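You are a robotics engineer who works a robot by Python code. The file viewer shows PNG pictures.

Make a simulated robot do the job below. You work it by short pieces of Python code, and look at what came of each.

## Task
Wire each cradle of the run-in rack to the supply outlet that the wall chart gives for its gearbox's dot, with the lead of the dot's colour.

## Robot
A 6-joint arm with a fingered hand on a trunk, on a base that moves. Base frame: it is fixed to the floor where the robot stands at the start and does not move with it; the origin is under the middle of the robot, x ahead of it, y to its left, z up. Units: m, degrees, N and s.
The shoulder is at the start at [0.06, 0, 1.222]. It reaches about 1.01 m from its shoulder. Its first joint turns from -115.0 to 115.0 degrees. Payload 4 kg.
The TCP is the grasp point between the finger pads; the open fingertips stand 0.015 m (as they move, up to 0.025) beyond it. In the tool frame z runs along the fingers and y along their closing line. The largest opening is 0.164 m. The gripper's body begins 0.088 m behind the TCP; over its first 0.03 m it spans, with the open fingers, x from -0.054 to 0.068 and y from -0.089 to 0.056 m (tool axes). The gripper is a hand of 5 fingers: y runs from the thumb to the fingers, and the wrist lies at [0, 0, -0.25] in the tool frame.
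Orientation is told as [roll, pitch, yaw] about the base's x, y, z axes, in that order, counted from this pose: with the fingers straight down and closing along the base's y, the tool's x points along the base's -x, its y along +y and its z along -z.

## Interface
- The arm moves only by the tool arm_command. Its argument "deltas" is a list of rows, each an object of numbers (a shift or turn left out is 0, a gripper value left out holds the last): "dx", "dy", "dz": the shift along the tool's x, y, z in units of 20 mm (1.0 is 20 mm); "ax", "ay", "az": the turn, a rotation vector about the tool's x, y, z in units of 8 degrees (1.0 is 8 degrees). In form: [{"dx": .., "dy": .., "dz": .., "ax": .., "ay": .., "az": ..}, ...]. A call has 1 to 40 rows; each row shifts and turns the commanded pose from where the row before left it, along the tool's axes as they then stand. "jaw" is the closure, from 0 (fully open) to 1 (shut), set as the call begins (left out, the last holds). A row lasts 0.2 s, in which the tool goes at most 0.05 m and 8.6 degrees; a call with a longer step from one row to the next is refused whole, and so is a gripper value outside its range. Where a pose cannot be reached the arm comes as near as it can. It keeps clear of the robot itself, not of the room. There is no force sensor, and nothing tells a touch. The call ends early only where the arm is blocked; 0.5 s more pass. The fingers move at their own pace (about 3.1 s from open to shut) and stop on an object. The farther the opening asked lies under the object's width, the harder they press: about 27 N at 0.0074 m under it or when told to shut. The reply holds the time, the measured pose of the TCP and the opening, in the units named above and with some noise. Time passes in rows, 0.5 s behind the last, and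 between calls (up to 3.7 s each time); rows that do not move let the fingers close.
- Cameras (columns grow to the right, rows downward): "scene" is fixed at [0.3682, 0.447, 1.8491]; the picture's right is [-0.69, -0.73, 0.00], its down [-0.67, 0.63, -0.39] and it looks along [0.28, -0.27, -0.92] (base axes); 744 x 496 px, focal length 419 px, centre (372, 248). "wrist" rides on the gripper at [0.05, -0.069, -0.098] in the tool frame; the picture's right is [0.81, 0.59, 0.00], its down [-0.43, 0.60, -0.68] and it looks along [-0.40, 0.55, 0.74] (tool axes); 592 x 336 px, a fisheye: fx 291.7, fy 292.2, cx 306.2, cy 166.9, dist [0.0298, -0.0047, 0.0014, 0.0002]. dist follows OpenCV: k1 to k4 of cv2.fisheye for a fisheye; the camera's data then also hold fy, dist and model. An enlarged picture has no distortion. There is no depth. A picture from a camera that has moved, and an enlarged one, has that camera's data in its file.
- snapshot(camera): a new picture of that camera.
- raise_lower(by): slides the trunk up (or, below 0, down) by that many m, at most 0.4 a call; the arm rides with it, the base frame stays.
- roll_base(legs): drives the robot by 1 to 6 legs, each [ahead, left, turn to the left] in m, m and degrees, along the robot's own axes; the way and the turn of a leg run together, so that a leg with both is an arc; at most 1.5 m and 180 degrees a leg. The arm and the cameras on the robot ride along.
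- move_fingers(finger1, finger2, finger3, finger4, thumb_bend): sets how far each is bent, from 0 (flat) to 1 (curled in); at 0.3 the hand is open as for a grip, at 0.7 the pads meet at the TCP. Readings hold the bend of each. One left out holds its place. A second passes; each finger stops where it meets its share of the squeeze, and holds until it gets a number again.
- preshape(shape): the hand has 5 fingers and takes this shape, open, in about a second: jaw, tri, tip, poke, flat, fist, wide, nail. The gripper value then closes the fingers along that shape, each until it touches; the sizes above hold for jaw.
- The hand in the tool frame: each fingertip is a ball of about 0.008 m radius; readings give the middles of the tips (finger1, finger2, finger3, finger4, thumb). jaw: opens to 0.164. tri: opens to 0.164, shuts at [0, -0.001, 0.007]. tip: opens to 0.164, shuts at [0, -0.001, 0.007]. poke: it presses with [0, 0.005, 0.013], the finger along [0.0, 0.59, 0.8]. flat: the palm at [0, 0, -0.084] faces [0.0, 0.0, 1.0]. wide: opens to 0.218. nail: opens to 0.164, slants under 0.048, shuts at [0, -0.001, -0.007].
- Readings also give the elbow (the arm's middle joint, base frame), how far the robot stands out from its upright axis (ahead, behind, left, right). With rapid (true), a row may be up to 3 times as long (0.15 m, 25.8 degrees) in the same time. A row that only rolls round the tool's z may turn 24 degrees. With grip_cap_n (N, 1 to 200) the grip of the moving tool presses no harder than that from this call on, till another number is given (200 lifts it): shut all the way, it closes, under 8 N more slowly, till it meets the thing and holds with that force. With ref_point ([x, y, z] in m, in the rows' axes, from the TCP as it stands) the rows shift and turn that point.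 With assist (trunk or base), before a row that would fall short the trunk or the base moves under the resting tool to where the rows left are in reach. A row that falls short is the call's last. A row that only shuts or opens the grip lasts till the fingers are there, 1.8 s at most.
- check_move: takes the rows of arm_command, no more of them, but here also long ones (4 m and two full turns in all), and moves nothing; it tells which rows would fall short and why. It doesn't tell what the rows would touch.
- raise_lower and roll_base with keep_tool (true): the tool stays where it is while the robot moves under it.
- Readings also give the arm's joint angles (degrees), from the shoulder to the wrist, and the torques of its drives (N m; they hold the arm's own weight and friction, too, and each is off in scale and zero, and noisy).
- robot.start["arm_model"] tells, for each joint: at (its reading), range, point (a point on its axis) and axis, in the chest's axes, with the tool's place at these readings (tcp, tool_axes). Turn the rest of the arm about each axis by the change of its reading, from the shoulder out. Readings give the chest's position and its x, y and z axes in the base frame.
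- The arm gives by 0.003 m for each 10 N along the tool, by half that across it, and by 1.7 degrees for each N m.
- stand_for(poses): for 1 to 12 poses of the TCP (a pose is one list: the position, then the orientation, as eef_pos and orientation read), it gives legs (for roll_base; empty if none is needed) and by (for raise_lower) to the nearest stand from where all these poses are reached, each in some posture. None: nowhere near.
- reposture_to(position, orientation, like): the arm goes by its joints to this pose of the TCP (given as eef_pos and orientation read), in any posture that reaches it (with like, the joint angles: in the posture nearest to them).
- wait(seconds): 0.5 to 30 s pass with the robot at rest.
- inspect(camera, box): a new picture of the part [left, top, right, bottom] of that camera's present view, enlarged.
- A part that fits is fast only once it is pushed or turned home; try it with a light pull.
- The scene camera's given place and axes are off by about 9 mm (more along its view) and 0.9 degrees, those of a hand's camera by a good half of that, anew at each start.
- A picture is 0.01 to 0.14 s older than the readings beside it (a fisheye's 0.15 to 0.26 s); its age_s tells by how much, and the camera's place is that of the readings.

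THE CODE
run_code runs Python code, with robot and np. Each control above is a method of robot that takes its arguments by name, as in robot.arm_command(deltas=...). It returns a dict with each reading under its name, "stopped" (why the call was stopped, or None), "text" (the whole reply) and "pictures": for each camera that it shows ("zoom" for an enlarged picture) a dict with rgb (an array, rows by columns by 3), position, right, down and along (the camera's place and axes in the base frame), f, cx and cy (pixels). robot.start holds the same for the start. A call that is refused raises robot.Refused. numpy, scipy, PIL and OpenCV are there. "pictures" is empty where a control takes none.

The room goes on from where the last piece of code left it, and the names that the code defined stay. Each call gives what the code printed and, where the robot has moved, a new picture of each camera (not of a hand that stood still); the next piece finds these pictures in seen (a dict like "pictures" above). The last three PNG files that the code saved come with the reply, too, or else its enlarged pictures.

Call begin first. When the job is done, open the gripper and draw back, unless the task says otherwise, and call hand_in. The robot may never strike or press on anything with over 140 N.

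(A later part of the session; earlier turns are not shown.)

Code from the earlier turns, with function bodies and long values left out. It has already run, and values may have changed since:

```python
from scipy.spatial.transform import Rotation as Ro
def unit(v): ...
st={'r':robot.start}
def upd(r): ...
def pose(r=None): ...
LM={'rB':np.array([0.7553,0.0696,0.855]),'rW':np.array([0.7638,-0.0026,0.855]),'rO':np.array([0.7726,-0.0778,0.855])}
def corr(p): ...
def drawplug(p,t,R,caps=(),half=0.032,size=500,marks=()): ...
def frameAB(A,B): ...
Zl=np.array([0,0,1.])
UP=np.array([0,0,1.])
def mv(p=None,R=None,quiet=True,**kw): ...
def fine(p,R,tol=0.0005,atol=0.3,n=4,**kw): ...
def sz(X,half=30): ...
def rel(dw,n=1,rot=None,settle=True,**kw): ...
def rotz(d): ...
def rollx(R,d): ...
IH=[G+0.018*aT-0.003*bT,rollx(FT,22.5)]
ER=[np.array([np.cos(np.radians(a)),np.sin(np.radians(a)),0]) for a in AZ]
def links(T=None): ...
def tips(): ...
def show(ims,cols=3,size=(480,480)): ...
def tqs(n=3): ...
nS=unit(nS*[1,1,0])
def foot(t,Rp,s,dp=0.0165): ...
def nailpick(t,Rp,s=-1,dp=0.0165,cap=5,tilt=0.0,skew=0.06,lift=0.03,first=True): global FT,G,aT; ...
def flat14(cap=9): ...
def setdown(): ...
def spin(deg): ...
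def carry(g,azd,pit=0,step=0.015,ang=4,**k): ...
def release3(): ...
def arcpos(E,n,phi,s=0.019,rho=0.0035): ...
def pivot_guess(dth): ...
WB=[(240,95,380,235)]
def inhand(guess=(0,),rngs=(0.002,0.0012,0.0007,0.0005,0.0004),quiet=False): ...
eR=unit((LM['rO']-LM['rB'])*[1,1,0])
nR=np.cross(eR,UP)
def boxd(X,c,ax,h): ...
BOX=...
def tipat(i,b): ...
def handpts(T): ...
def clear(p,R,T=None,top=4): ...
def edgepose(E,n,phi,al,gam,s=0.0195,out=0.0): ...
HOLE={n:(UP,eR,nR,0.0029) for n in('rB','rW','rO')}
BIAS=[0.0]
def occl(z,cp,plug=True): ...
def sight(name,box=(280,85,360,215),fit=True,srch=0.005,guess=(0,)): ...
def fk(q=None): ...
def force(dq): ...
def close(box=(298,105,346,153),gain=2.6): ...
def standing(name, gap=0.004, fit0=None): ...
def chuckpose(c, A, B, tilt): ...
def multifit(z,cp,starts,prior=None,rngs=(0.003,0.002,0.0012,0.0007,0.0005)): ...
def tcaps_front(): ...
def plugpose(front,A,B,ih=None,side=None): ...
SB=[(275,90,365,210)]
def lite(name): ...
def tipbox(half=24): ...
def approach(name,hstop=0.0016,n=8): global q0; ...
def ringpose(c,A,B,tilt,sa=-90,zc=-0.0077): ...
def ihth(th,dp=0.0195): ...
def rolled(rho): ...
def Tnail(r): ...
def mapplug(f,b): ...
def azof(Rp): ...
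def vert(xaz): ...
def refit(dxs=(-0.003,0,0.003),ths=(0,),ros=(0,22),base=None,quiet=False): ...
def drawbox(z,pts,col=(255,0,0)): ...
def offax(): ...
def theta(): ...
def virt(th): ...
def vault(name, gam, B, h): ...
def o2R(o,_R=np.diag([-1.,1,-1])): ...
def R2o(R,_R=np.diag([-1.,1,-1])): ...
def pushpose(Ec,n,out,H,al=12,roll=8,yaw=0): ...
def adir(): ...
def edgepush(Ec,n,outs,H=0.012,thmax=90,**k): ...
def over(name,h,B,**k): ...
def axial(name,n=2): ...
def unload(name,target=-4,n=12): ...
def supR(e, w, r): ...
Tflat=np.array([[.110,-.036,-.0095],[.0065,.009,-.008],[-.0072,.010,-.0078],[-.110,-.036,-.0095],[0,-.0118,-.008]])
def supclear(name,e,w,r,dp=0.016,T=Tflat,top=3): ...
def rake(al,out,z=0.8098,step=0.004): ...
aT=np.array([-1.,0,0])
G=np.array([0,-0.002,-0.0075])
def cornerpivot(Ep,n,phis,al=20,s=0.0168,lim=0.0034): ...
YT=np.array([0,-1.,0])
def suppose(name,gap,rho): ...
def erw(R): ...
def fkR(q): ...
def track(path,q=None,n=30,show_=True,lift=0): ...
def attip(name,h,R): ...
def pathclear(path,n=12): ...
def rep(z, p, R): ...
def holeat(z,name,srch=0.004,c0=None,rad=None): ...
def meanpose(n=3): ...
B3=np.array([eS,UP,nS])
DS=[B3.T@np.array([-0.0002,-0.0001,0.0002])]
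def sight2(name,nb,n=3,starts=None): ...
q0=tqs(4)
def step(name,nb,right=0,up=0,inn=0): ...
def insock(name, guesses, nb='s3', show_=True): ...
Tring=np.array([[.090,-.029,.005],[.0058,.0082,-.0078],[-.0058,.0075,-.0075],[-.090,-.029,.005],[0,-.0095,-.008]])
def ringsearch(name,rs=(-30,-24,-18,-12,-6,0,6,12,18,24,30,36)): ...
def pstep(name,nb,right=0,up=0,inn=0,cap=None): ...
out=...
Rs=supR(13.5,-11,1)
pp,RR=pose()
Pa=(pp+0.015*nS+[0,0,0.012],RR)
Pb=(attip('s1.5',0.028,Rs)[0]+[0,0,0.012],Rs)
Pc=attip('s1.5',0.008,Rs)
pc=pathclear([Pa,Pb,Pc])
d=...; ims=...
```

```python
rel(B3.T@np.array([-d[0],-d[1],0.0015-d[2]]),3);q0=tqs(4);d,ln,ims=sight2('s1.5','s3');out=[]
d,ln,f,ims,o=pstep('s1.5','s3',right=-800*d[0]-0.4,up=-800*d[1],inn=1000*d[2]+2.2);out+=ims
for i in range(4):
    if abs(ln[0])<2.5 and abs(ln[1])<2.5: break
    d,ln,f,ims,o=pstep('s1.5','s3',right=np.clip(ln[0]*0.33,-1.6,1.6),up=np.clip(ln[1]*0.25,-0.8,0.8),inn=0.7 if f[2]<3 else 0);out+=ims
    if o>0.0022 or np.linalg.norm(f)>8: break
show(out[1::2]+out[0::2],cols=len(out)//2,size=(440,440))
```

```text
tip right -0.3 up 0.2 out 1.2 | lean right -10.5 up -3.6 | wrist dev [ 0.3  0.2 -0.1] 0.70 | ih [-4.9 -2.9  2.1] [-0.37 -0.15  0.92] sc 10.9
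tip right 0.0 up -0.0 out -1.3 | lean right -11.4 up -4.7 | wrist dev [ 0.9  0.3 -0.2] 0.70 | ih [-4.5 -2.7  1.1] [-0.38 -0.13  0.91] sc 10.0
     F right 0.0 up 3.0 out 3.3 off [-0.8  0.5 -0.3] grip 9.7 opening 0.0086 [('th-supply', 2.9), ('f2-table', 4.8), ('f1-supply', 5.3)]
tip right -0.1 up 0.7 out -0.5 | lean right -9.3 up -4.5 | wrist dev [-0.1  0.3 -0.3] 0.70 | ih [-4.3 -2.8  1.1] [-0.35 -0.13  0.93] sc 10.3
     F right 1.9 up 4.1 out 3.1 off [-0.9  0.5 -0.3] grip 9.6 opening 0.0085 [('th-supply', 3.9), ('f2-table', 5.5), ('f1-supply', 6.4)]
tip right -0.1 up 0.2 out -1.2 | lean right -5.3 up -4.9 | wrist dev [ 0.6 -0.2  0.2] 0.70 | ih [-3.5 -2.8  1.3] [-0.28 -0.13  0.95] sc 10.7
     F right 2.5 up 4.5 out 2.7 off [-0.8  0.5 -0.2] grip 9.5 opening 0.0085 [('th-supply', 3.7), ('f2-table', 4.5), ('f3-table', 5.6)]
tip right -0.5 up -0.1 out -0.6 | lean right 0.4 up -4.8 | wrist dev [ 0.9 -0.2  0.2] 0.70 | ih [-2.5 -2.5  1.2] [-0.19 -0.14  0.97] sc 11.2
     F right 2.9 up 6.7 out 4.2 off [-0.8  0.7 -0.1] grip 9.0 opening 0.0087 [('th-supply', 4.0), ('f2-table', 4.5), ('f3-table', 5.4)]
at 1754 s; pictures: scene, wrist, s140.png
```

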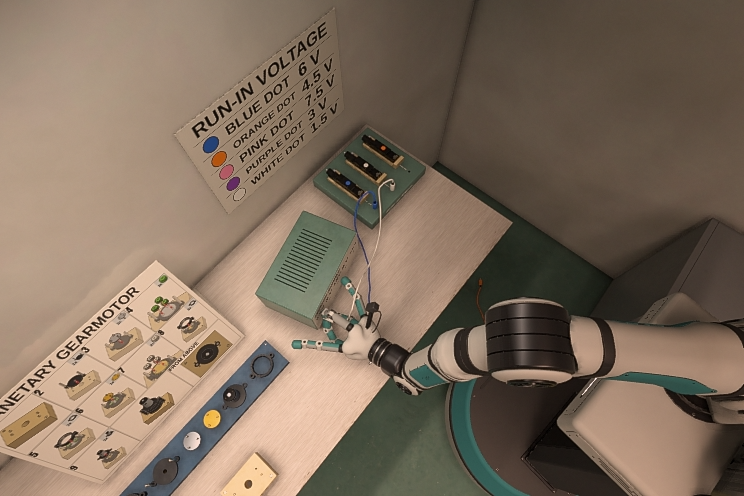

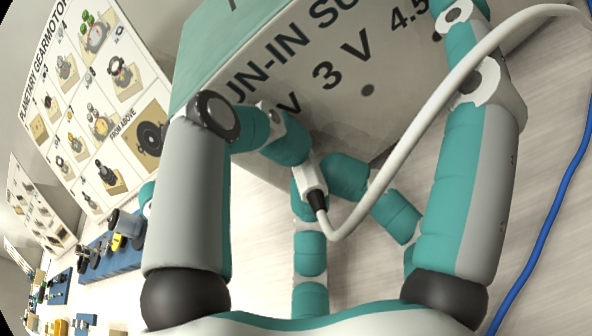

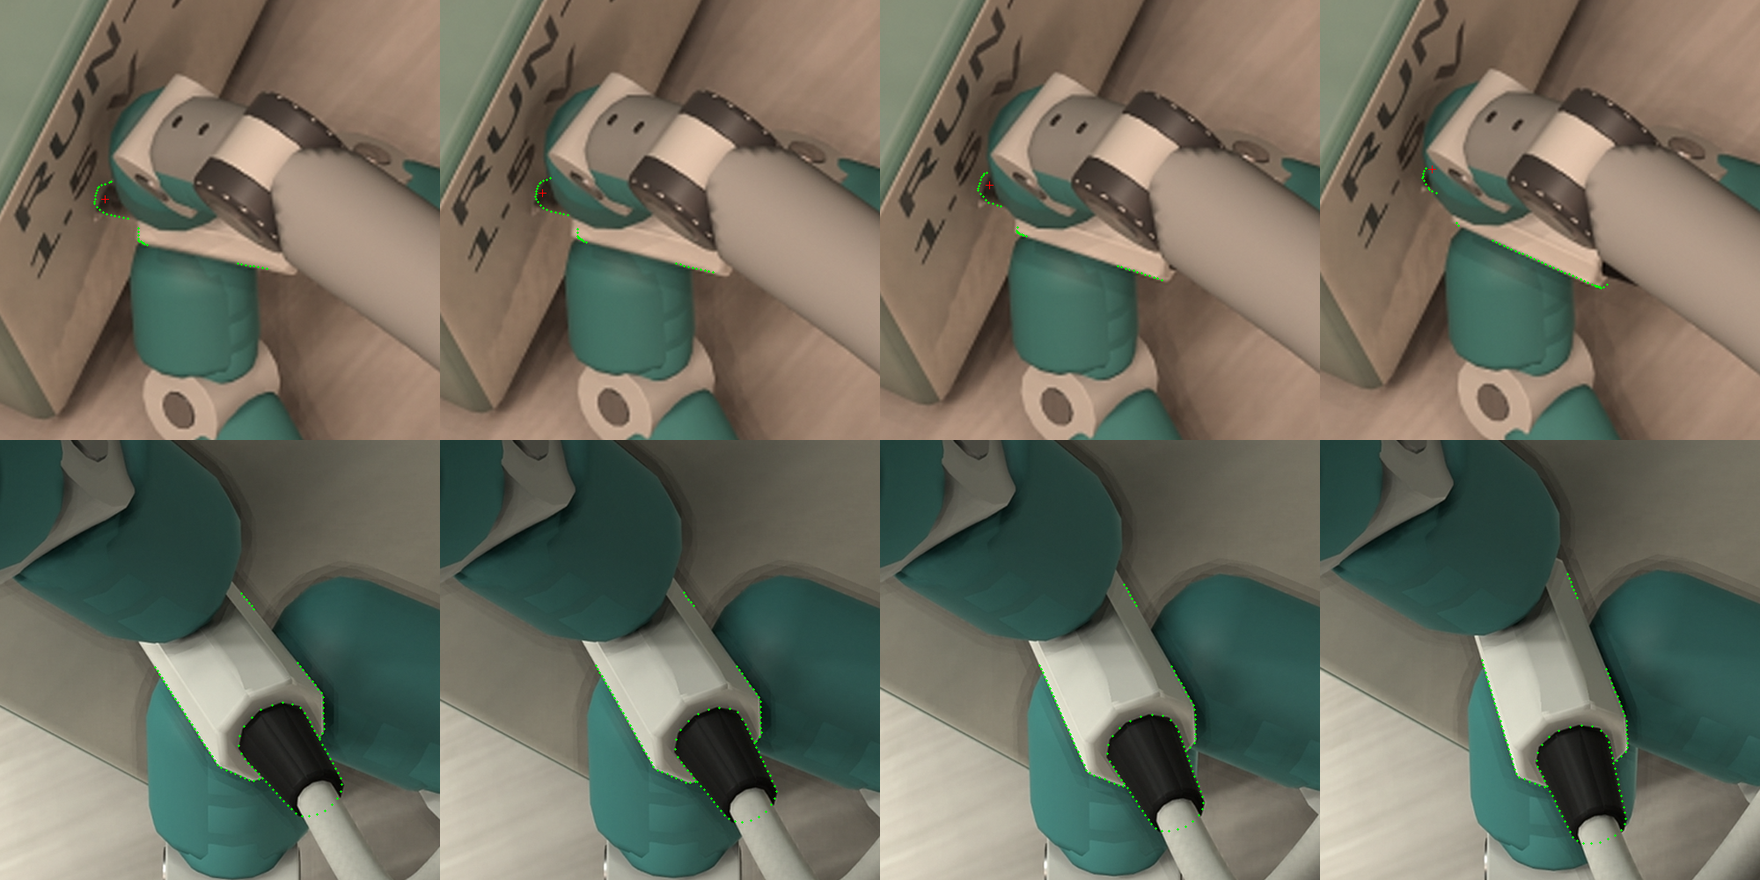

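```python
rel([0,0,0.003]+0.002*nS,2);rel(0.03*nS+[0,0,0.02],5);print(np.round(B3@force(tqs(1)-q0),1));im0=refit(dxs=(0,),ros=(0,))
# knuckle barrels in my clearance model
_hp=handpts
def handpts(T):
    nm,X,r=_hp(T);nm=list(nm);X=list(X);r=list(r)
    for k,(n_,L) in enumerate(zip(['f1','f2','f3','f4','th'],links(T))):
        tg=np.cross(Zl,ER[k]);w=0.0105 if k<4 else 0.012
        for s in (-1,1):
            for a in np.arange(0,360,30):
                nm.append(n_+'k');X.append(L[1]+s*w*tg+0.0095*(np.cos(np.radians(a))*ER[k]+np.sin(np.radians(a))*Zl));r.append(0.0005)
    return nm,np.array(X),np.array(r)
for e in (13.5,17,19,21): print(e,supclear('s1.5',e,-4,0,0.027,Tflat,3)[0])
def rackpose(name,h,yaw=0): return plugpose(LM[name]+(BIAS[0]+0.009+h)*UP,-UP,rotz(yaw)@nR,side=YT)
for yaw in (0,10,20,30): print(yaw,clear(*rackpose('rO',-0.002,yaw),top=4))
pp,RR=pose();Rv=vert(-165)
Pa=(np.array([0.60,0.27,0.97]),supR(30,-14,30));Pb=(np.array([0.62,0.2,0.98]),Rv);Pc=(np.array([0.68,-0.02,0.98]),rackpose('rO',0,15)[1]);Pd=rackpose('rO',0.06,15)
track([Pa,Pb,Pc,Pd]);print(pathclear([Pa,Pb,Pc,Pd]));show([im0],size=(500,500))
```

```text
[ 0.  -0.1 -1.2]
front [-2.7 -2.   1.2] tip [-4.6 -2.6 10. ] axis [-0.206 -0.067  0.976] theta 77.5 | grip from front 9.1 axis off [-0.9  0.6 -0.1] sc 5.8
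13.5 [('f3k-table', -0.8), ('f2k-table', -0.3), ('f3-table', 3.8)]
17 [('f3k-table', 1.8), ('f2k-table', 2.2), ('f3-table', 6.4)]
19 [('f3k-table', 3.3), ('f2k-table', 3.7), ('f3-table', 7.9)]
21 [('f3k-table', 4.8), ('f2k-table', 5.3), ('f3-table', 9.5)]
0 [('f3-cradlerO', -5.1), ('f2-cradlerO', -4.9), ('th-rack', 5.3), ('f3-rack', 5.7)]
10 [('f3-cradlerO', -9.9), ('f2-cradlerO', 0.4), ('th-rack', 5.3), ('f3-rack', 5.7)]
20 [('f3-cradlerO', -12.2), ('th-rack', 5.3), ('f3-rack', 5.7), ('f2-cradlerO', 6.2)]
30 [('f3-cradlerO', -13.4), ('f3k-cradlerO', 2.1), ('th-rack', 5.3), ('f3-rack', 5.7)]
[ -36.   38.  125. -147.   46.   20.]  wrist range [-147.   46.   -3.] [-145.   71.   20.] err 0.0
[-19.  41.  89.  -0.  50. -85.]  wrist range [-147.   20.  -85.] [-0. 50. 20.] err 0.0
[  7.  46.  80.  15.  57. -37.]  wrist range [ -0.  50. -85.] [ 15.  57. -37.] err 0.0
[ 10.  78.  33.  13.  73. -36.]  wrist range [ 13.  57. -38.] [ 15.  73. -36.] err 0.0
[('f2k-table', 21.3), ('f4-supply', 54.9), ('f4-supply', 54.9), ('f3-cradlerO', 40.9)]
at 1757 s; pictures: scene, wrist, s141.png
```

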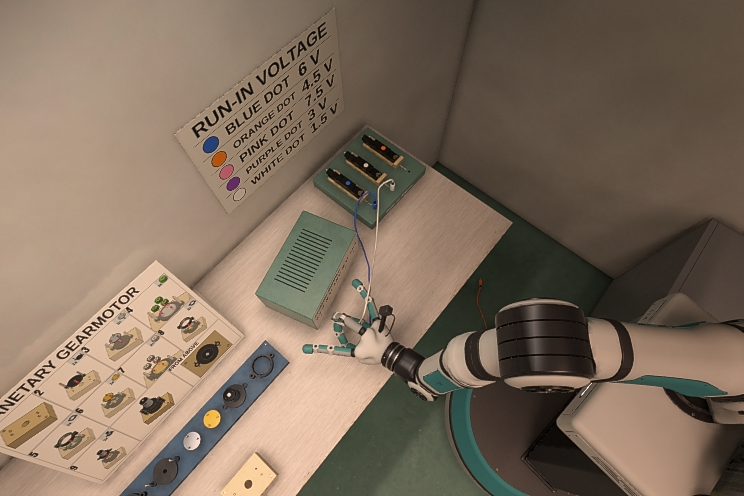

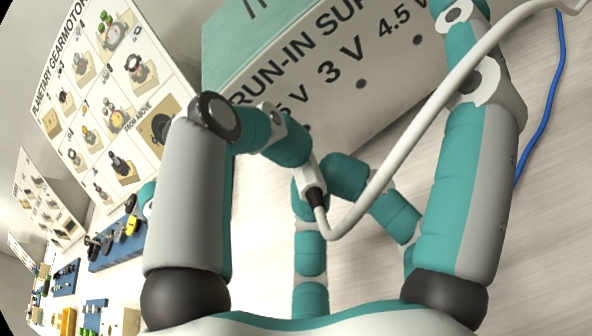

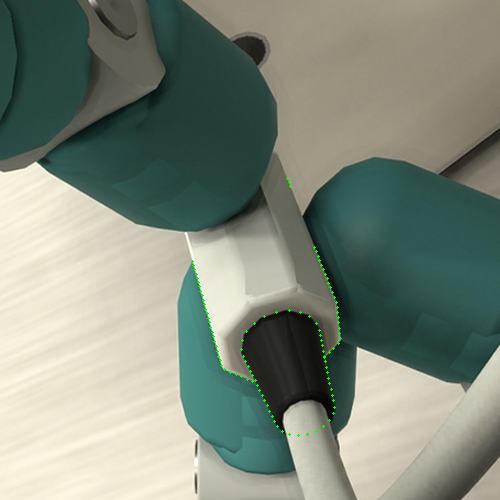

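```python
for k in ('rB','rW','rO'):
    BOX['cradle'+k]=(LM[k]-0.112*nR+0.016*UP,[nR,eR,UP],np.array([0.065,0.019,0.016]));BOX['block'+k]=(LM[k]-0.041*nR+0.0105*UP,[nR,eR,UP],np.array([0.008,0.02,0.0105]))
astar=supR(18.5,-3,0).T@-nS;print(astar)
def standR(yaw): return frameAB(-UP,rotz(yaw)@nR)@frameAB(astar,YT).T
for yaw in (0,8,14,20):
    R=standR(yaw);p,_=LM['rO']+(BIAS[0]-0.001)*UP-R@(IH[0]+0.009*IH[1][:,0]),R
    print(yaw,'lean',np.round(np.degrees(np.array([eR,nR])@R@IH[1][:,0]),1),clear(p,R,top=4),'| open',clear(p,R,Tnail(0.017),3))
Rst=standR(12);Pc=(np.array([0.68,-0.02,0.98]),Rst);Pd=(LM['rO']+0.05*UP-Rst@(IH[0]+0.009*IH[1][:,0]),Rst)
track([Pa,Pb,Pc,Pd]);print(pathclear([Pa,Pb,Pc,Pd]))
```

```text
[-0.0523 -0.3169  0.947 ]
0 lean [  8.7 -14.3] [('f1-rack', -8.5), ('th-rack', 1.6), ('f3-blockrO', 4.9), ('f2-blockrO', 6.9)] | open [('th-rack', 0.7), ('f3-blockrO', 2.5), ('f2-blockrO', 5.6)]
8 lean [  6.6 -15.4] [('th-rack', 1.6), ('f1-rack', 2.1), ('f3-blockrO', 3.2), ('f3-rack', 9.6)] | open [('th-rack', 0.7), ('f3-blockrO', 1.1), ('f2-blockrO', 9.0)]
14 lean [  5. -16.] [('th-rack', 1.6), ('f3-blockrO', 2.3), ('f3-rack', 9.6), ('f2-rack', 10.9)] | open [('f3-blockrO', 0.4), ('th-rack', 0.7), ('f3-cradlerO', 7.8)]
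20 lean [  3.3 -16.4] [('th-rack', 1.6), ('f3-blockrO', 1.6), ('f3-rack', 9.6), ('f3-cradlerO', 9.9)] | open [('f3-blockrO', -0.0), ('th-rack', 0.5), ('f3-cradlerO', 6.5)]
[ -36.   38.  125. -147.   46.   20.]  wrist range [-147.   46.   -3.] [-145.   71.   20.] err 0.0
[-19.  41.  89.  -0.  50. -85.]  wrist range [-147.   20.  -85.] [-0. 50. 20.] err 0.0
[  6.  37.  99.  21.  31. -42.]  wrist range [ -0.  31. -85.] [ 21.  50. -42.] err 0.0
[ 10.  61.  68.  19.  38. -42.]  wrist range [ 19.  31. -43.] [ 21.  38. -42.] err 0.0
[('f2k-table', 21.3), ('f4-supply', 54.9), ('f4-supply', 54.9), ('f1-plugrW', 36.0)]
at 1757 s; pictures: none, as the robot has not moved
```

```python
a1=unit([-0.10,-0.19,0.976]);Rst=frameAB(-UP,rotz(11)@nR)@frameAB(a1,YT).T
def tipat_(name,h,R): return LM[name]+(BIAS[0]+h)*UP-R@(IH[0]+0.009*IH[1][:,0]),R
print(clear(*tipat_('rO',-0.001,Rst),top=4))
mv(*Pa,step=0.012,ang=2.5);mv(*Pb,step=0.012,ang=2.5);print(st['r']['joint angles']);mv(Pc[0],Rst,step=0.015,ang=3);mv(*tipat_('rO',0.05,Rst),step=0.012);mv(*tipat_('rO',0.014,Rst),step=0.006);upd(robot.wait(seconds=0.5))
im=refit(dxs=(0,),ros=(0,22));SB[0]=(262,95,362,245);o=sight('rO',box=SB[0]);show([im,o['im']],cols=2,size=(640,640))
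```

```text
[('f3-blockrO', -2.6), ('th-rack', 4.5), ('f3-cradlerO', 4.8), ('f2-blockrO', 7.2)]
[-19.5, 40.4, 0.0, 90.1, 0.2, 49.2, -85.6]
front [-2.6 -2.1  1.1] tip [-4.1 -2.4  9.9] axis [-0.162 -0.033  0.986] theta 80.5 | grip from front 8.9 axis off [-1.2  0.2 -0.2] sc 5.4
h 14.3 off e1 -4.3 e2 6.1 | lean e1 1.7 e2 -9.5 | hole score 1/31 dev [-5.5  5.5] | theta 80.5 grip 8.9 | tq [0.72, -29.77, -0.65, -7.31, 0.24, -0.11, -0.18]
at 1783 s; pictures: scene, wrist, s142.png
```

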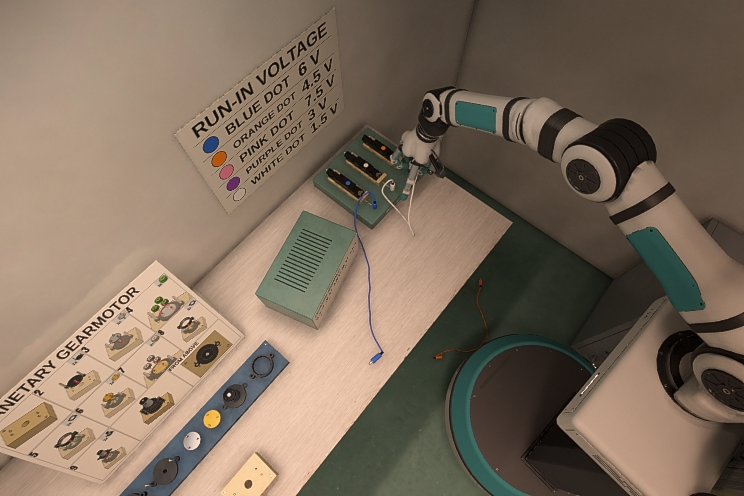

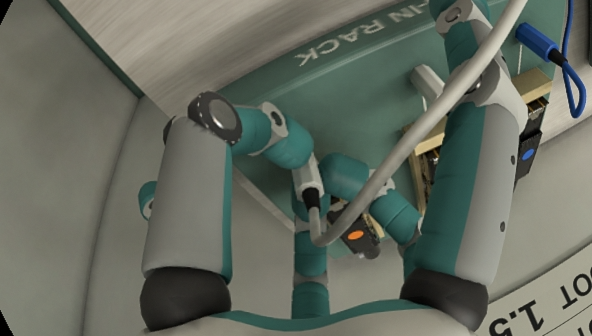

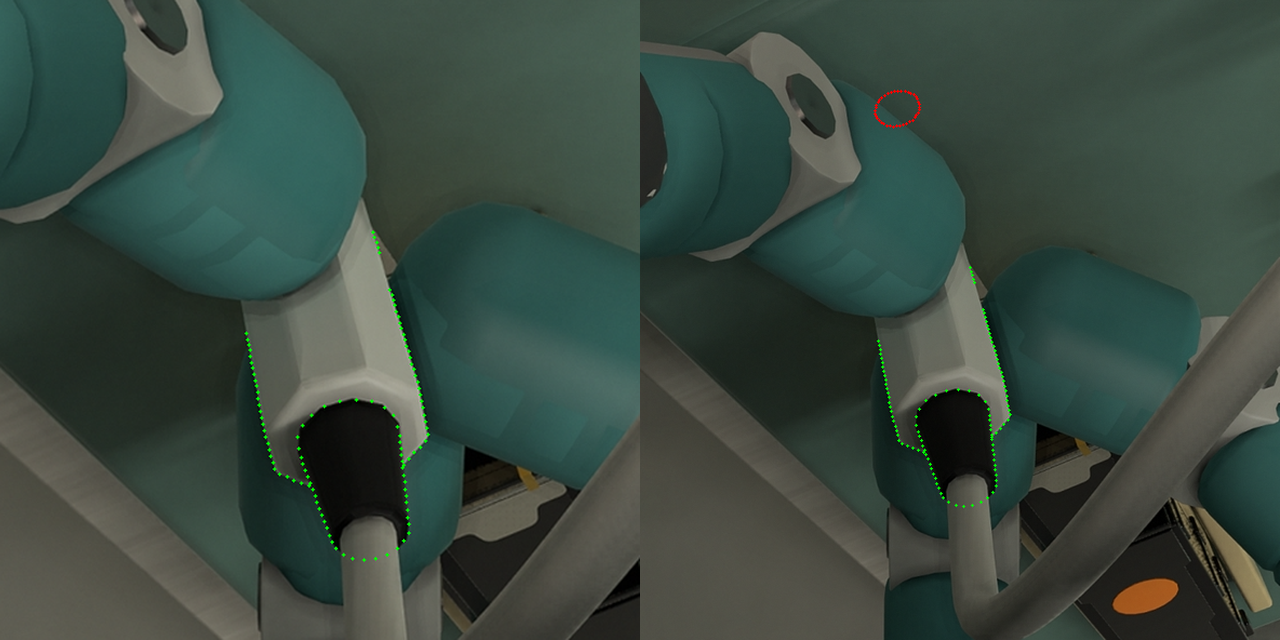

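```python
import inspect as _ins
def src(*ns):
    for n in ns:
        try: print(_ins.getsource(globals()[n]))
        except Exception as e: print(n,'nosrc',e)
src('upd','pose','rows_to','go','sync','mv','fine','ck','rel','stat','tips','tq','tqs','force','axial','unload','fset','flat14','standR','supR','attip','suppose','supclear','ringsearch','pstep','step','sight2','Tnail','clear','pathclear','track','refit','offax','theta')
```

```text
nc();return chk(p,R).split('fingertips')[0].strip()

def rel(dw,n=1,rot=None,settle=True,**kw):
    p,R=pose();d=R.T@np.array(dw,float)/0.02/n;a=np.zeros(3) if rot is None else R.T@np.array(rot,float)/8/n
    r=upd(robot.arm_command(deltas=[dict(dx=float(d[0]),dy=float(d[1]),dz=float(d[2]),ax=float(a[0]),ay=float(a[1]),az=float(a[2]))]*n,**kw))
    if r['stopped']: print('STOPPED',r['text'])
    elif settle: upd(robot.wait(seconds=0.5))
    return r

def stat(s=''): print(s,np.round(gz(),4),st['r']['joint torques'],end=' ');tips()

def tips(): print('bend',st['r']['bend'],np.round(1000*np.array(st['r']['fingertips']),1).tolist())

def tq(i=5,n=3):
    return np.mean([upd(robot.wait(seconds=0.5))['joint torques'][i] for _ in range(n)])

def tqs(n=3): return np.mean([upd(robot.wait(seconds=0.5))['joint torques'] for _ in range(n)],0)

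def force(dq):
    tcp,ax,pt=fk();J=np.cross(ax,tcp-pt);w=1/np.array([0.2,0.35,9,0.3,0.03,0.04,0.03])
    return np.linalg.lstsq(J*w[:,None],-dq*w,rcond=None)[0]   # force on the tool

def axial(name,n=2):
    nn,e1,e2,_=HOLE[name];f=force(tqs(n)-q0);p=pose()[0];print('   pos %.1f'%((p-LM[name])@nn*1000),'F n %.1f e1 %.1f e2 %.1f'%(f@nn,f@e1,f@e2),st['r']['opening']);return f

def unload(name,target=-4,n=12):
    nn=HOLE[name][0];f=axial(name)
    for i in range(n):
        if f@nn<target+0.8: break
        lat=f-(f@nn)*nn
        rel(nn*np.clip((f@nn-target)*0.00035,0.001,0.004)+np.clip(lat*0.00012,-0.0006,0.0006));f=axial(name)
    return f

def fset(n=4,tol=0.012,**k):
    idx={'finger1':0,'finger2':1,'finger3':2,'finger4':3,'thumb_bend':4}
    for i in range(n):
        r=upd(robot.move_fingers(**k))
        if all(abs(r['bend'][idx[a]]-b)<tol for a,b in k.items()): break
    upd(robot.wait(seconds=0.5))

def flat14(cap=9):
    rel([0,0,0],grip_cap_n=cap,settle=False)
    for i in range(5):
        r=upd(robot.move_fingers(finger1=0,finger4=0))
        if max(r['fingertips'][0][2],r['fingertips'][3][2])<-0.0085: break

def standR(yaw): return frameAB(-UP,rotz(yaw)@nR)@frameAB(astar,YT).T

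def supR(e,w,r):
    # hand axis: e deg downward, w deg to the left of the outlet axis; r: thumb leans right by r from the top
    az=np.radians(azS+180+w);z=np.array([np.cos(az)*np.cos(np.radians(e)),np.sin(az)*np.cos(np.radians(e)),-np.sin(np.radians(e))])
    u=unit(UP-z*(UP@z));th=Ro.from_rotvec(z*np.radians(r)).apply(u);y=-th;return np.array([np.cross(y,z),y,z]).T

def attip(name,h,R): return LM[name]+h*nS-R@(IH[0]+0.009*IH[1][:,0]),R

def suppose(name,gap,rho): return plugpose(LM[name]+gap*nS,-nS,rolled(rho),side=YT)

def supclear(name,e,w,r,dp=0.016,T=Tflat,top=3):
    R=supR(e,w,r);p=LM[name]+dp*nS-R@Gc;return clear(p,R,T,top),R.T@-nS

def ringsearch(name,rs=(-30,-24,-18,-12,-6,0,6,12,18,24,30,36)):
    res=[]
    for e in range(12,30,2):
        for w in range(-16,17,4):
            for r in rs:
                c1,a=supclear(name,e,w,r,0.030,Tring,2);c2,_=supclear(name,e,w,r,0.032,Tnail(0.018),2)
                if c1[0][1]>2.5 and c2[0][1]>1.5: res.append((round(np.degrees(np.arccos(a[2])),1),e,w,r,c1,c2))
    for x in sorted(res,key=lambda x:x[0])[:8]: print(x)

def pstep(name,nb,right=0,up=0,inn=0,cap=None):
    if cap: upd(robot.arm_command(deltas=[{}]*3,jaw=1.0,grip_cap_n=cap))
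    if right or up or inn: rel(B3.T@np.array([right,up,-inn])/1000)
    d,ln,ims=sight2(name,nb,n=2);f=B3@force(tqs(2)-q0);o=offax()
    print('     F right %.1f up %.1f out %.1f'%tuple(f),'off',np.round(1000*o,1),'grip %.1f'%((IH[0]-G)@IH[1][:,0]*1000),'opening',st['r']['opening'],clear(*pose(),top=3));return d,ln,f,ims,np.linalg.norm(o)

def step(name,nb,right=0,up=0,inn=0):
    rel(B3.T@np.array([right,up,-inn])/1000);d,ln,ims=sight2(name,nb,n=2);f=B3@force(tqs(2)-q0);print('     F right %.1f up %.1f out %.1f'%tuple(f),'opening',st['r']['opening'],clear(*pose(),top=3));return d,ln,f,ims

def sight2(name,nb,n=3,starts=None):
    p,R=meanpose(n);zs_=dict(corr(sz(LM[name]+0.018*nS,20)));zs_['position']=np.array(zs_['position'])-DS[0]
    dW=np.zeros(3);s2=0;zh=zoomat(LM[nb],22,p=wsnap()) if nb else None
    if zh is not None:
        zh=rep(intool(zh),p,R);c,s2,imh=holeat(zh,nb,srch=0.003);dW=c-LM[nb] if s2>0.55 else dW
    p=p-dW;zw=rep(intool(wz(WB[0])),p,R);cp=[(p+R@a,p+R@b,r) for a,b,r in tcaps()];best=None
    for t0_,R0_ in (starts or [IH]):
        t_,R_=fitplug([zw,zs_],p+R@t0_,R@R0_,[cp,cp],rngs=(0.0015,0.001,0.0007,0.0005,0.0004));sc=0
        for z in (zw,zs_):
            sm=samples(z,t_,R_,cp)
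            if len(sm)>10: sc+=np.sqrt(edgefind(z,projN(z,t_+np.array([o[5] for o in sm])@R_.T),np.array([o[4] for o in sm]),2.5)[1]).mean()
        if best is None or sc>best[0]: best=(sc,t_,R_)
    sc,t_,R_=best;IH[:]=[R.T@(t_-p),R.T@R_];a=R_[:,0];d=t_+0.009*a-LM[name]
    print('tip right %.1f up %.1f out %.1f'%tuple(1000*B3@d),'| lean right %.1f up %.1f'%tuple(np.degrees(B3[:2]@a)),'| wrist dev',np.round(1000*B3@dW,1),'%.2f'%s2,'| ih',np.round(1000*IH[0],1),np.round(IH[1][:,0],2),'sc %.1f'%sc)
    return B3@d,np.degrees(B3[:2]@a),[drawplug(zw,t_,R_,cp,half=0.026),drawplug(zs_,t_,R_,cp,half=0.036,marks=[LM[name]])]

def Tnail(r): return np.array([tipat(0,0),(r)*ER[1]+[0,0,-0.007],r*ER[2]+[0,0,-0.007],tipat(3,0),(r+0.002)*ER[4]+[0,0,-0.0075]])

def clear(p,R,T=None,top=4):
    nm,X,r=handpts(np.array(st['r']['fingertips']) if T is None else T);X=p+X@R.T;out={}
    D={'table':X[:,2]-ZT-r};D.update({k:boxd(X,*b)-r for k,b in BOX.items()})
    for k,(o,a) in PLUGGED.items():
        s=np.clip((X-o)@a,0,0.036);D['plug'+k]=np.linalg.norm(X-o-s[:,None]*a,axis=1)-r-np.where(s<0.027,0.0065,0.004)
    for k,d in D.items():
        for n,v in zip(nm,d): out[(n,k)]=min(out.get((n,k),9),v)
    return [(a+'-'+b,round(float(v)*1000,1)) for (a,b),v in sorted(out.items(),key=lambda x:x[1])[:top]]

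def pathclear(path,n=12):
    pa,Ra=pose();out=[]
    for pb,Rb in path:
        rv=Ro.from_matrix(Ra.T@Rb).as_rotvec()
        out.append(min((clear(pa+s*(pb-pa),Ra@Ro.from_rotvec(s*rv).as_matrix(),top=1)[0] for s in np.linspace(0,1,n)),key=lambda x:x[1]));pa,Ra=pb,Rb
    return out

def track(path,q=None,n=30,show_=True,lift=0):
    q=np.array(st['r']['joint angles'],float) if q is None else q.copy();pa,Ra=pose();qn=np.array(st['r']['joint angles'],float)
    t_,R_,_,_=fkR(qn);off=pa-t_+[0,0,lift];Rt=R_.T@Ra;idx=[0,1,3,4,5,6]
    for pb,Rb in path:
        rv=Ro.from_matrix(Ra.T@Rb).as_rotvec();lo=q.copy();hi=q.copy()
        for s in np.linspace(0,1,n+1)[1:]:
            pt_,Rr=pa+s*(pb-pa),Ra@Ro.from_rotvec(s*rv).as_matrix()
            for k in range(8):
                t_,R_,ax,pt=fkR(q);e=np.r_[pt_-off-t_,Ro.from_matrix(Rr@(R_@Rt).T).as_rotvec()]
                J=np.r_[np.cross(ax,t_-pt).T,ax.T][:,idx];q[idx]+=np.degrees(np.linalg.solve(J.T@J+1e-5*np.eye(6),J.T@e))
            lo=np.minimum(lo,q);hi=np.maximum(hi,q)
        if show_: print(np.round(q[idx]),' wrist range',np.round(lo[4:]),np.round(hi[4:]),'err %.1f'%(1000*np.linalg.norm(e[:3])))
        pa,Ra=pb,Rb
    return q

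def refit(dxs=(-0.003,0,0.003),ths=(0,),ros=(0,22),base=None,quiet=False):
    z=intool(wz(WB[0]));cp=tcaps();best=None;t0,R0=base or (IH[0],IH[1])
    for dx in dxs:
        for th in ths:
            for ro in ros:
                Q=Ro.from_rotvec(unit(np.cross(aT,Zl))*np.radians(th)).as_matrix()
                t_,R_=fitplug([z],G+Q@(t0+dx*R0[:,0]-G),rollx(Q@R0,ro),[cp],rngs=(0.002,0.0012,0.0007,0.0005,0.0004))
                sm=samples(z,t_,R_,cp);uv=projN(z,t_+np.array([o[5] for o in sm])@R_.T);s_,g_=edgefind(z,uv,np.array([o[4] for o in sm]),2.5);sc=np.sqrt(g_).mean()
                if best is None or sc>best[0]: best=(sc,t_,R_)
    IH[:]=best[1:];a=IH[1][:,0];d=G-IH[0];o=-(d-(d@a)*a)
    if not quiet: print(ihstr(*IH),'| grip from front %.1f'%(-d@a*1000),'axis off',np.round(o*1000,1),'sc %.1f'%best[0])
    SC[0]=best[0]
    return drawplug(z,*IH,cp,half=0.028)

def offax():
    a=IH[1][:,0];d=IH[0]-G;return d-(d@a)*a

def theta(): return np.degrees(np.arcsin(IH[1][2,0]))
at 1783 s; pictures: none, as the robot has not moved
```

```python
from PIL import Image
print(IH, G, aT, WB, SB, BIAS, astar, q0)
a=robot.snapshot(camera='scene')['pictures']['scene']['rgb'];Image.fromarray(a).resize((1488,992)).save('scene.png')
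b=robot.snapshot(camera='wrist')['pictures']['wrist']['rgb'];Image.fromarray(b).resize((1184,672)).save('wrist.png')
im=refit(dxs=(0,),ros=(0,))
z=sz(LM['rO']+0.02*UP,30)
show([im,z['rgb']],cols=2)
```

```text
[array([-0.0026, -0.0021,  0.0011]), array([[-0.1603, -0.2991,  0.9407],
       [-0.0359, -0.9506, -0.3084],
       [ 0.9864, -0.0832,  0.1416]])] [ 0.     -0.002  -0.0075] [-1.  0.  0.] [(245, 105, 385, 245)] [(262, 95, 362, 245)] [0.0008] [-0.0523 -0.3169  0.947 ] [  0.525  -24.895   -0.885   -2.4775  -0.0575   1.365   -0.22  ]
front [-2.7 -2.1  1.1] tip [-4.1 -2.4  9.9] axis [-0.163 -0.032  0.986] theta 80.5 | grip from front 8.9 axis off [-1.2  0.2 -0.2] sc 5.2
at 1783 s; pictures: scene.png, wrist.png, s143.png
```

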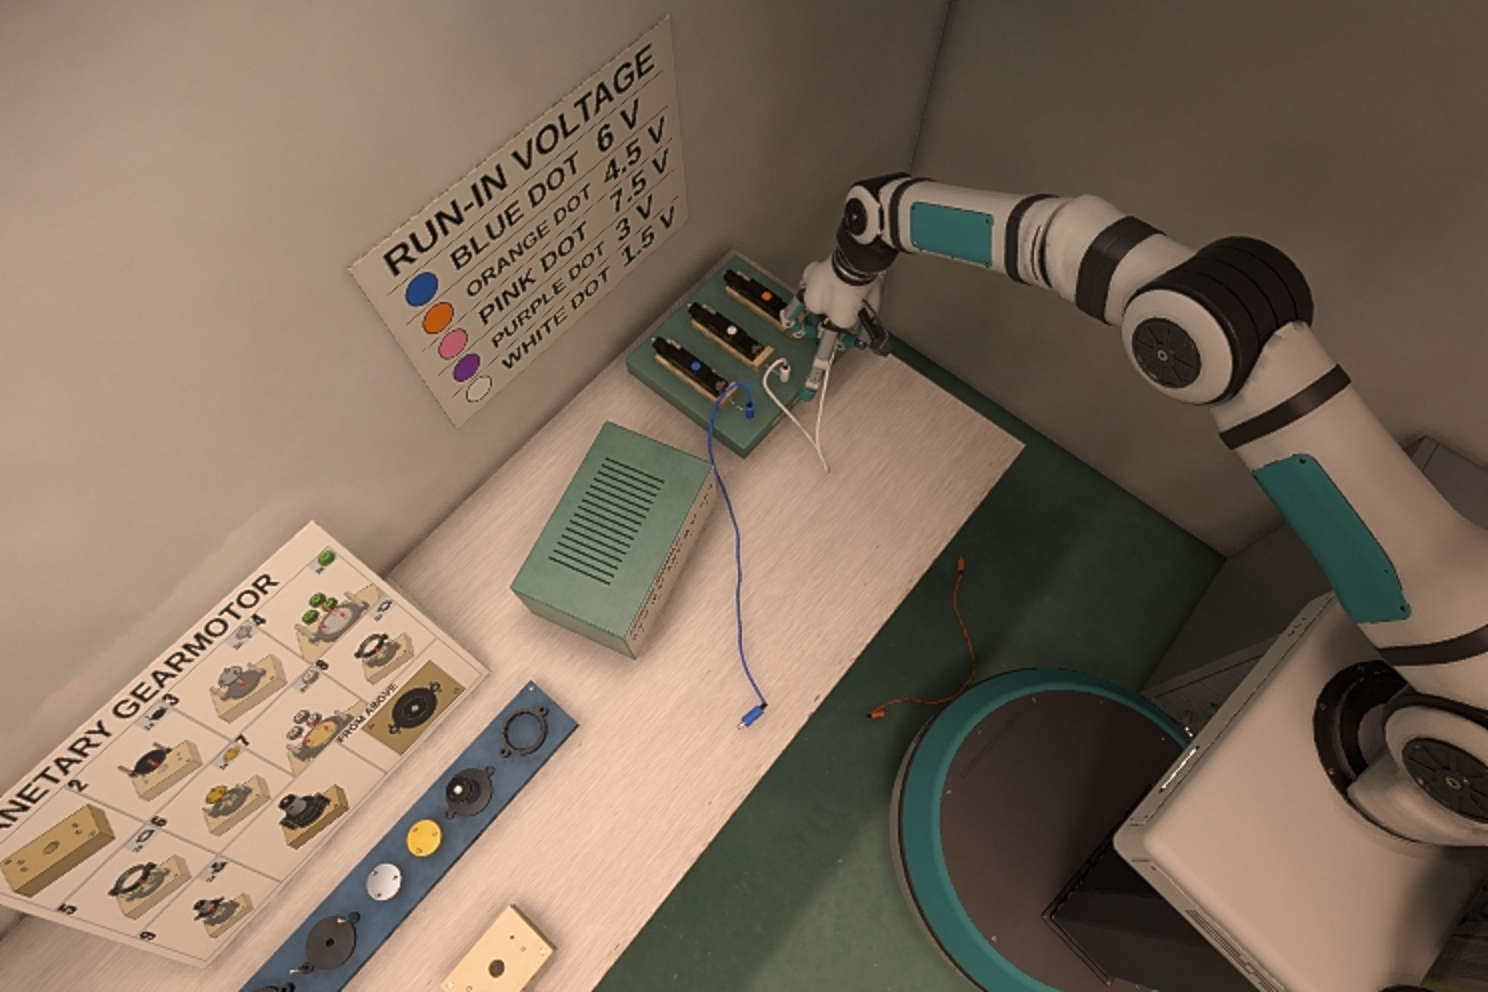

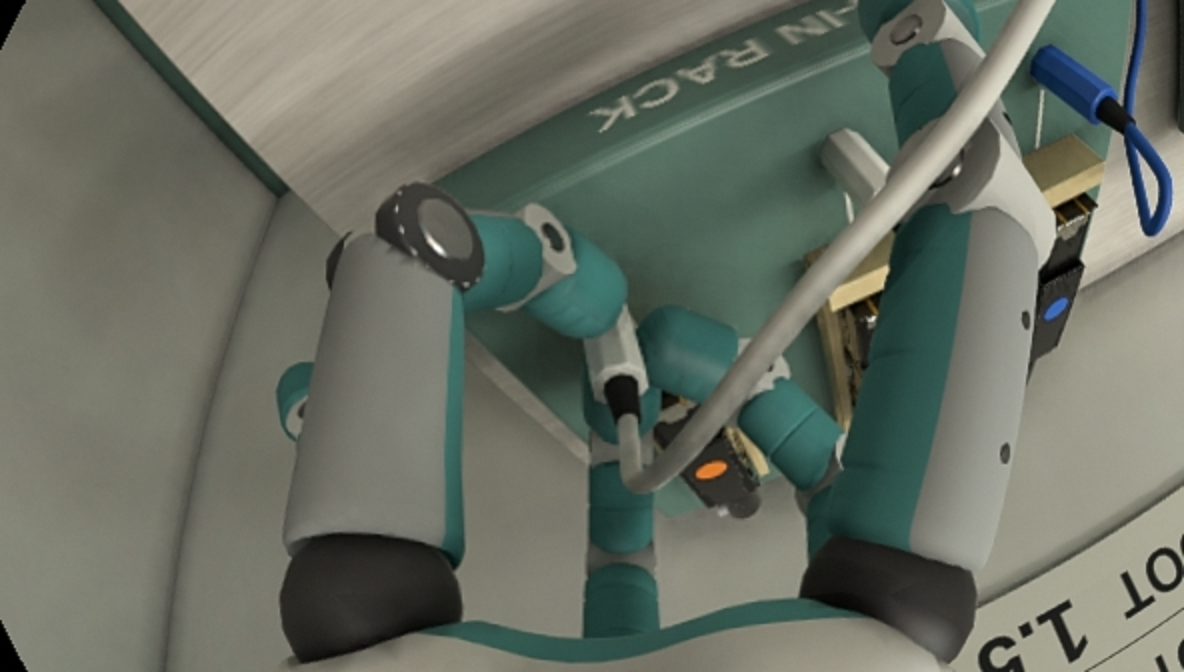

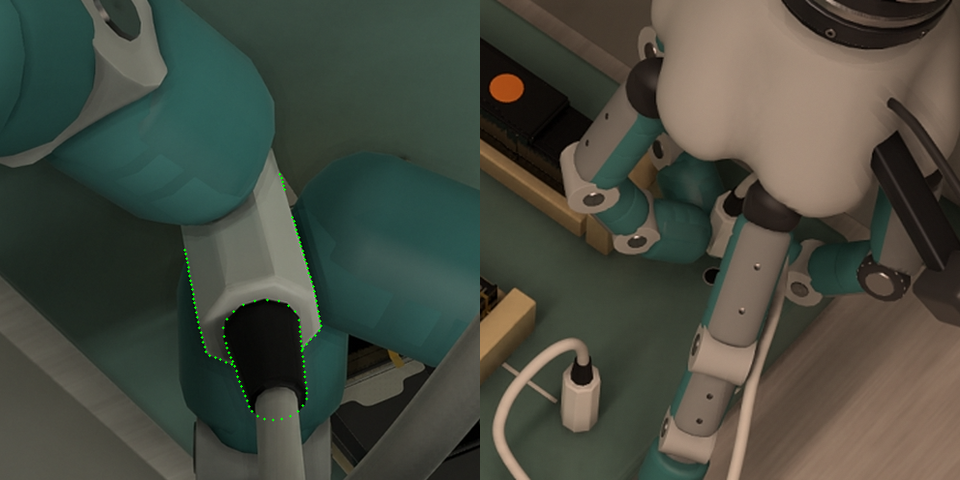

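```python
p,R=pose();print('axis world',np.round(R@IH[1][:,0],3),'tip',np.round(1000*(p+R@(IH[0]+0.009*IH[1][:,0])-LM['rO']),1))
print(HOLE['rO'])
def blend(Ra,Rb,s): return Ra@Ro.from_rotvec(s*Ro.from_matrix(Ra.T@Rb).as_rotvec()).as_matrix()
for s in (0,0.25,0.4,0.5,0.7,1):
    Rr=blend(Rst,standR(10),s)
    print(s,'lean',np.round(np.degrees(np.arccos(-(Rr@IH[1][:,0])[2])),1),[clear(*tipat_('rO',h,Rr),top=3) for h in (0.001,-0.002)])
for rad in (0.014,0.016,0.018):
  for up_ in (0,0.006,0.012,0.018):
    print(rad,up_,[clear(tipat_('rO',up_,blend(Rst,standR(10),s))[0],blend(Rst,standR(10),s),T=Tnail(rad),top=2) for s in (0.25,0.5,1)])
```

```text
axis world [ 0.172 -0.01  -0.985] tip [ 0.6  1.8 14.5]
(array([0., 0., 1.]), array([ 0.1182, -0.993 , -0.    ]), array([-0.993 , -0.1182,  0.    ]), 0.0029)
0 lean 9.8 [[('f3-blockrO', -1.3), ('f3-cradlerO', 5.9), ('th-rack', 6.3)], [('f3-blockrO', -3.2), ('th-rack', 3.3), ('f3-cradlerO', 4.2)]]
0.25 lean 11.7 [[('f3-blockrO', 0.1), ('th-rack', 5.9), ('f3-cradlerO', 7.7)], [('f3-blockrO', -1.9), ('th-rack', 2.9), ('f3-cradlerO', 6.2)]]
0.4 lean 12.9 [[('f3-blockrO', 0.9), ('th-rack', 5.6), ('f1-rack', 8.1)], [('f3-blockrO', -1.0), ('th-rack', 2.6), ('f1-rack', 7.0)]]
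0.5 lean 13.7 [[('f3-blockrO', 1.4), ('th-rack', 5.3), ('f1-rack', 7.6)], [('f3-blockrO', -0.5), ('th-rack', 2.3), ('f1-rack', 6.6)]]
0.7 lean 15.3 [[('f3-blockrO', 2.5), ('th-rack', 4.6), ('f1-rack', 6.7)], [('f3-blockrO', 0.6), ('th-rack', 1.6), ('f1-rack', 5.9)]]
1 lean 17.7 [[('th-rack', 3.4), ('f3-blockrO', 4.2), ('f1-rack', 5.4)], [('th-rack', 0.4), ('f3-blockrO', 2.3), ('f1-rack', 5.1)]]
0.014 0 [[('f3-blockrO', -1.9), ('th-rack', 5.0)], [('f3-blockrO', -0.4), ('th-rack', 4.0)], [('th-rack', 2.1), ('f3-blockrO', 2.5)]]
0.014 0.006 [[('f3-blockrO', 3.5), ('f3-cradlerO', 8.4)], [('f3-blockrO', 4.8), ('f3-cradlerO', 10.0)], [('f3-blockrO', 7.5), ('th-rack', 8.1)]]
0.014 0.012 [[('f3-blockrO', 9.0), ('f3-cradlerO', 10.3)], [('f3-blockrO', 10.2), ('f3-cradlerO', 11.6)], [('f3-blockrO', 12.7), ('th-rack', 14.0)]]
0.014 0.018 [[('f3-cradlerO', 13.2), ('f3-blockrO', 14.6)], [('f3-cradlerO', 14.6), ('f3-blockrO', 15.7)], [('f3-cradlerO', 17.5), ('f3-blockrO', 17.9)]]
0.016 0 [[('f3-blockrO', -2.5), ('f3-cradlerO', 4.5)], [('f3-blockrO', -1.1), ('th-rack', 3.6)], [('th-rack', 1.6), ('f3-blockrO', 1.8)]]
0.016 0.006 [[('f3-blockrO', 3.0), ('f3-cradlerO', 7.0)], [('f3-blockrO', 4.4), ('f3-cradlerO', 8.3)], [('f3-blockrO', 7.0), ('th-rack', 7.6)]]
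0.016 0.012 [[('f3-blockrO', 8.6), ('f3-cradlerO', 8.7)], [('f3-blockrO', 9.8), ('f3-cradlerO', 10.1)], [('f3-blockrO', 12.3), ('f3-cradlerO', 13.0)]]
0.016 0.018 [[('f3-cradlerO', 11.9), ('f3-blockrO', 14.1)], [('f3-cradlerO', 13.4), ('f3-blockrO', 15.2)], [('f3-cradlerO', 16.4), ('f3-blockrO', 17.5)]]
0.018 0 [[('f3-blockrO', -2.8), ('f3-cradlerO', 3.2)], [('f3-blockrO', -1.4), ('th-rack', 3.2)], [('th-rack', 1.2), ('f3-blockrO', 1.4)]]
0.018 0.006 [[('f3-blockrO', 2.6), ('f3-cradlerO', 5.4)], [('f3-blockrO', 3.9), ('f3-cradlerO', 6.6)], [('f3-blockrO', 6.6), ('th-rack', 7.2)]]
0.018 0.012 [[('f3-cradlerO', 7.2), ('f3-blockrO', 8.1)], [('f3-cradlerO', 8.7), ('f3-blockrO', 9.3)], [('f3-cradlerO', 11.8), ('f3-blockrO', 11.8)]]
0.018 0.018 [[('f3-cradlerO', 10.7), ('f3-blockrO', 13.6)], [('f3-cradlerO', 12.3), ('f3-blockrO', 14.8)], [('f3-cradlerO', 15.4), ('f3-blockrO', 17.0)]]
at 1783 s; pictures: none, as the robot has not moved
```

```python
Rs2=blend(Rst,standR(10),0.6)
fine(*tipat_('rO',0.010,Rs2),step=0.004,ang=2)
im0=refit(dxs=(0,),ros=(0,))
fine(*tipat_('rO',0.004,Rs2),step=0.003,ang=2)
q0=tqs(4)
def scenepic(name,half=14,h=0.008,marks=()):
    z=dict(corr(sz(LM[name]+h*HOLE[name][0],half)));return z
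z=scenepic('rO');z['position']=np.array(z['position'])-DS[0]
p,R=pose()
show([im0,z['rgb'],drawplug(z,p+R@IH[0],R@IH[1],[],half=0.025,marks=[LM['rO']])])
print(clear(p,R))
```

```text
fine 3 [-0.8  0.9 -1.5] [ 0.4  -0.18 -0.2 ] J [9.4, 66.3, 0.0, 63.5, 17.6, 39.2, -39.5]
front [-2.6 -2.2  1.1] tip [-4.1 -2.6 10. ] axis [-0.159 -0.04   0.987] theta 80.6 | grip from front 8.9 axis off [-1.2  0.1 -0.2] sc 5.5
fine 3 [-1.1  0.4  0.6] [-0.11  0.07 -0.27] J [9.2, 66.7, 0.0, 63.6, 17.0, 38.6, -39.0]
[('f3-blockrO', 5.4), ('th-rack', 8.7), ('f1-rack', 9.2), ('f3-cradlerO', 12.6)]
at 1794 s; pictures: scene, wrist, s144.png
```

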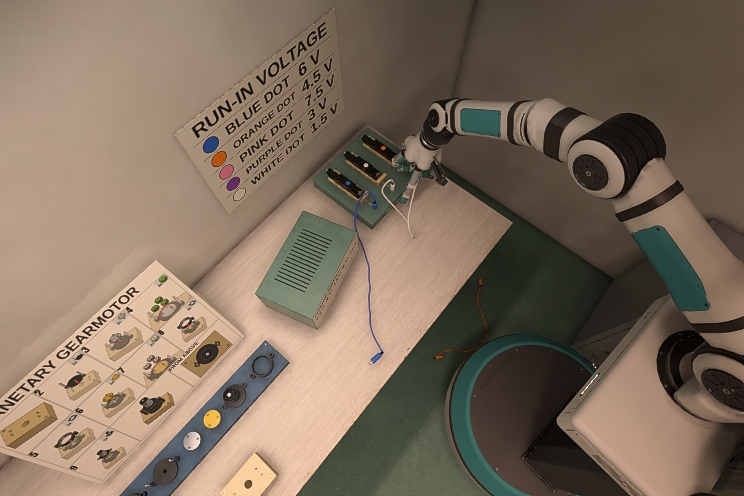

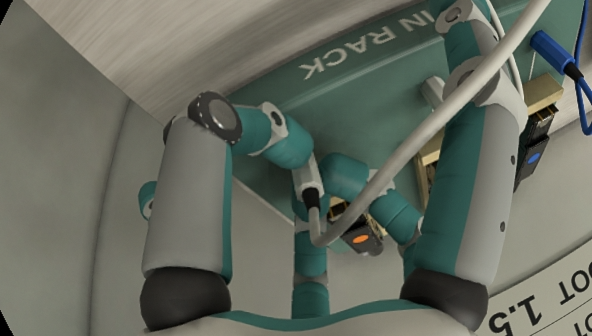

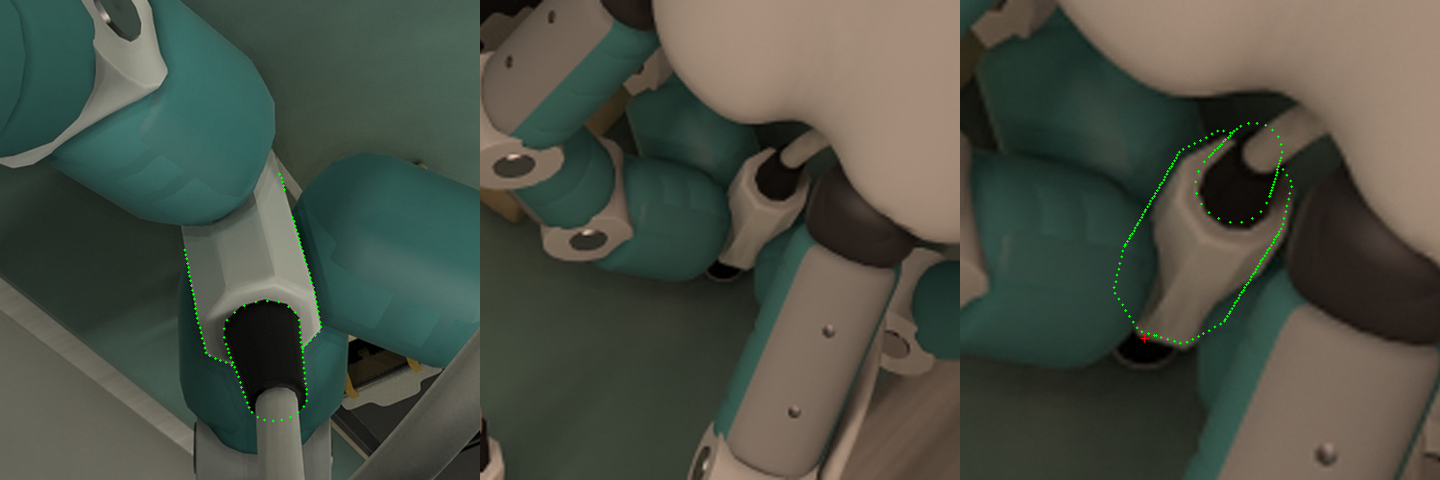

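```python
def tipdev(name,n=4):
    p,R=meanpose(n);d=p+R@(IH[0]+0.009*IH[1][:,0])-LM[name];return d
d=tipdev('rO',6);print(np.round(1000*d,1))
rel([-d[0],-d[1],0.0025-d[2]]);d=tipdev('rO',6);print(np.round(1000*d,1))
q0=tqs(4)
for i in range(4):
    rel([-0.6*d[0],-0.6*d[1],-0.0011]);d=tipdev('rO',4);f=force(tqs(2)-q0)
    print(np.round(1000*d,1),'F',np.round(f,1),clear(*pose(),top=2))
    if f[2]>2.5: break
im0=refit(dxs=(0,),ros=(0,))
z=scenepic('rO');z['position']=np.array(z['position'])-DS[0]
p,R=meanpose(3)
show([im0,z['rgb'],drawplug(z,p+R@IH[0],R@IH[1],[],half=0.025,marks=[LM['rO']])])
```

```text
[-1.2  0.4  5.4]
[ 0.  -0.4  3.5]
[-0.3  0.5  0.6] F [-0.6  0.7  1.3] [('f3-blockrO', 1.2), ('th-rack', 3.9)]
[-0.7  0.9 -0.2] F [-3.1 -0.2  2.7] [('f3-blockrO', 1.0), ('th-rack', 3.1)]
front [-1.9 -1.2  1.1] tip [-2.4 -1.6 10.1] axis [-0.053 -0.04   0.998] theta 86.2 | grip from front 8.6 axis off [-1.4  1.1 -0. ] sc 5.0
at 1813 s; pictures: scene, wrist, s145.png
```

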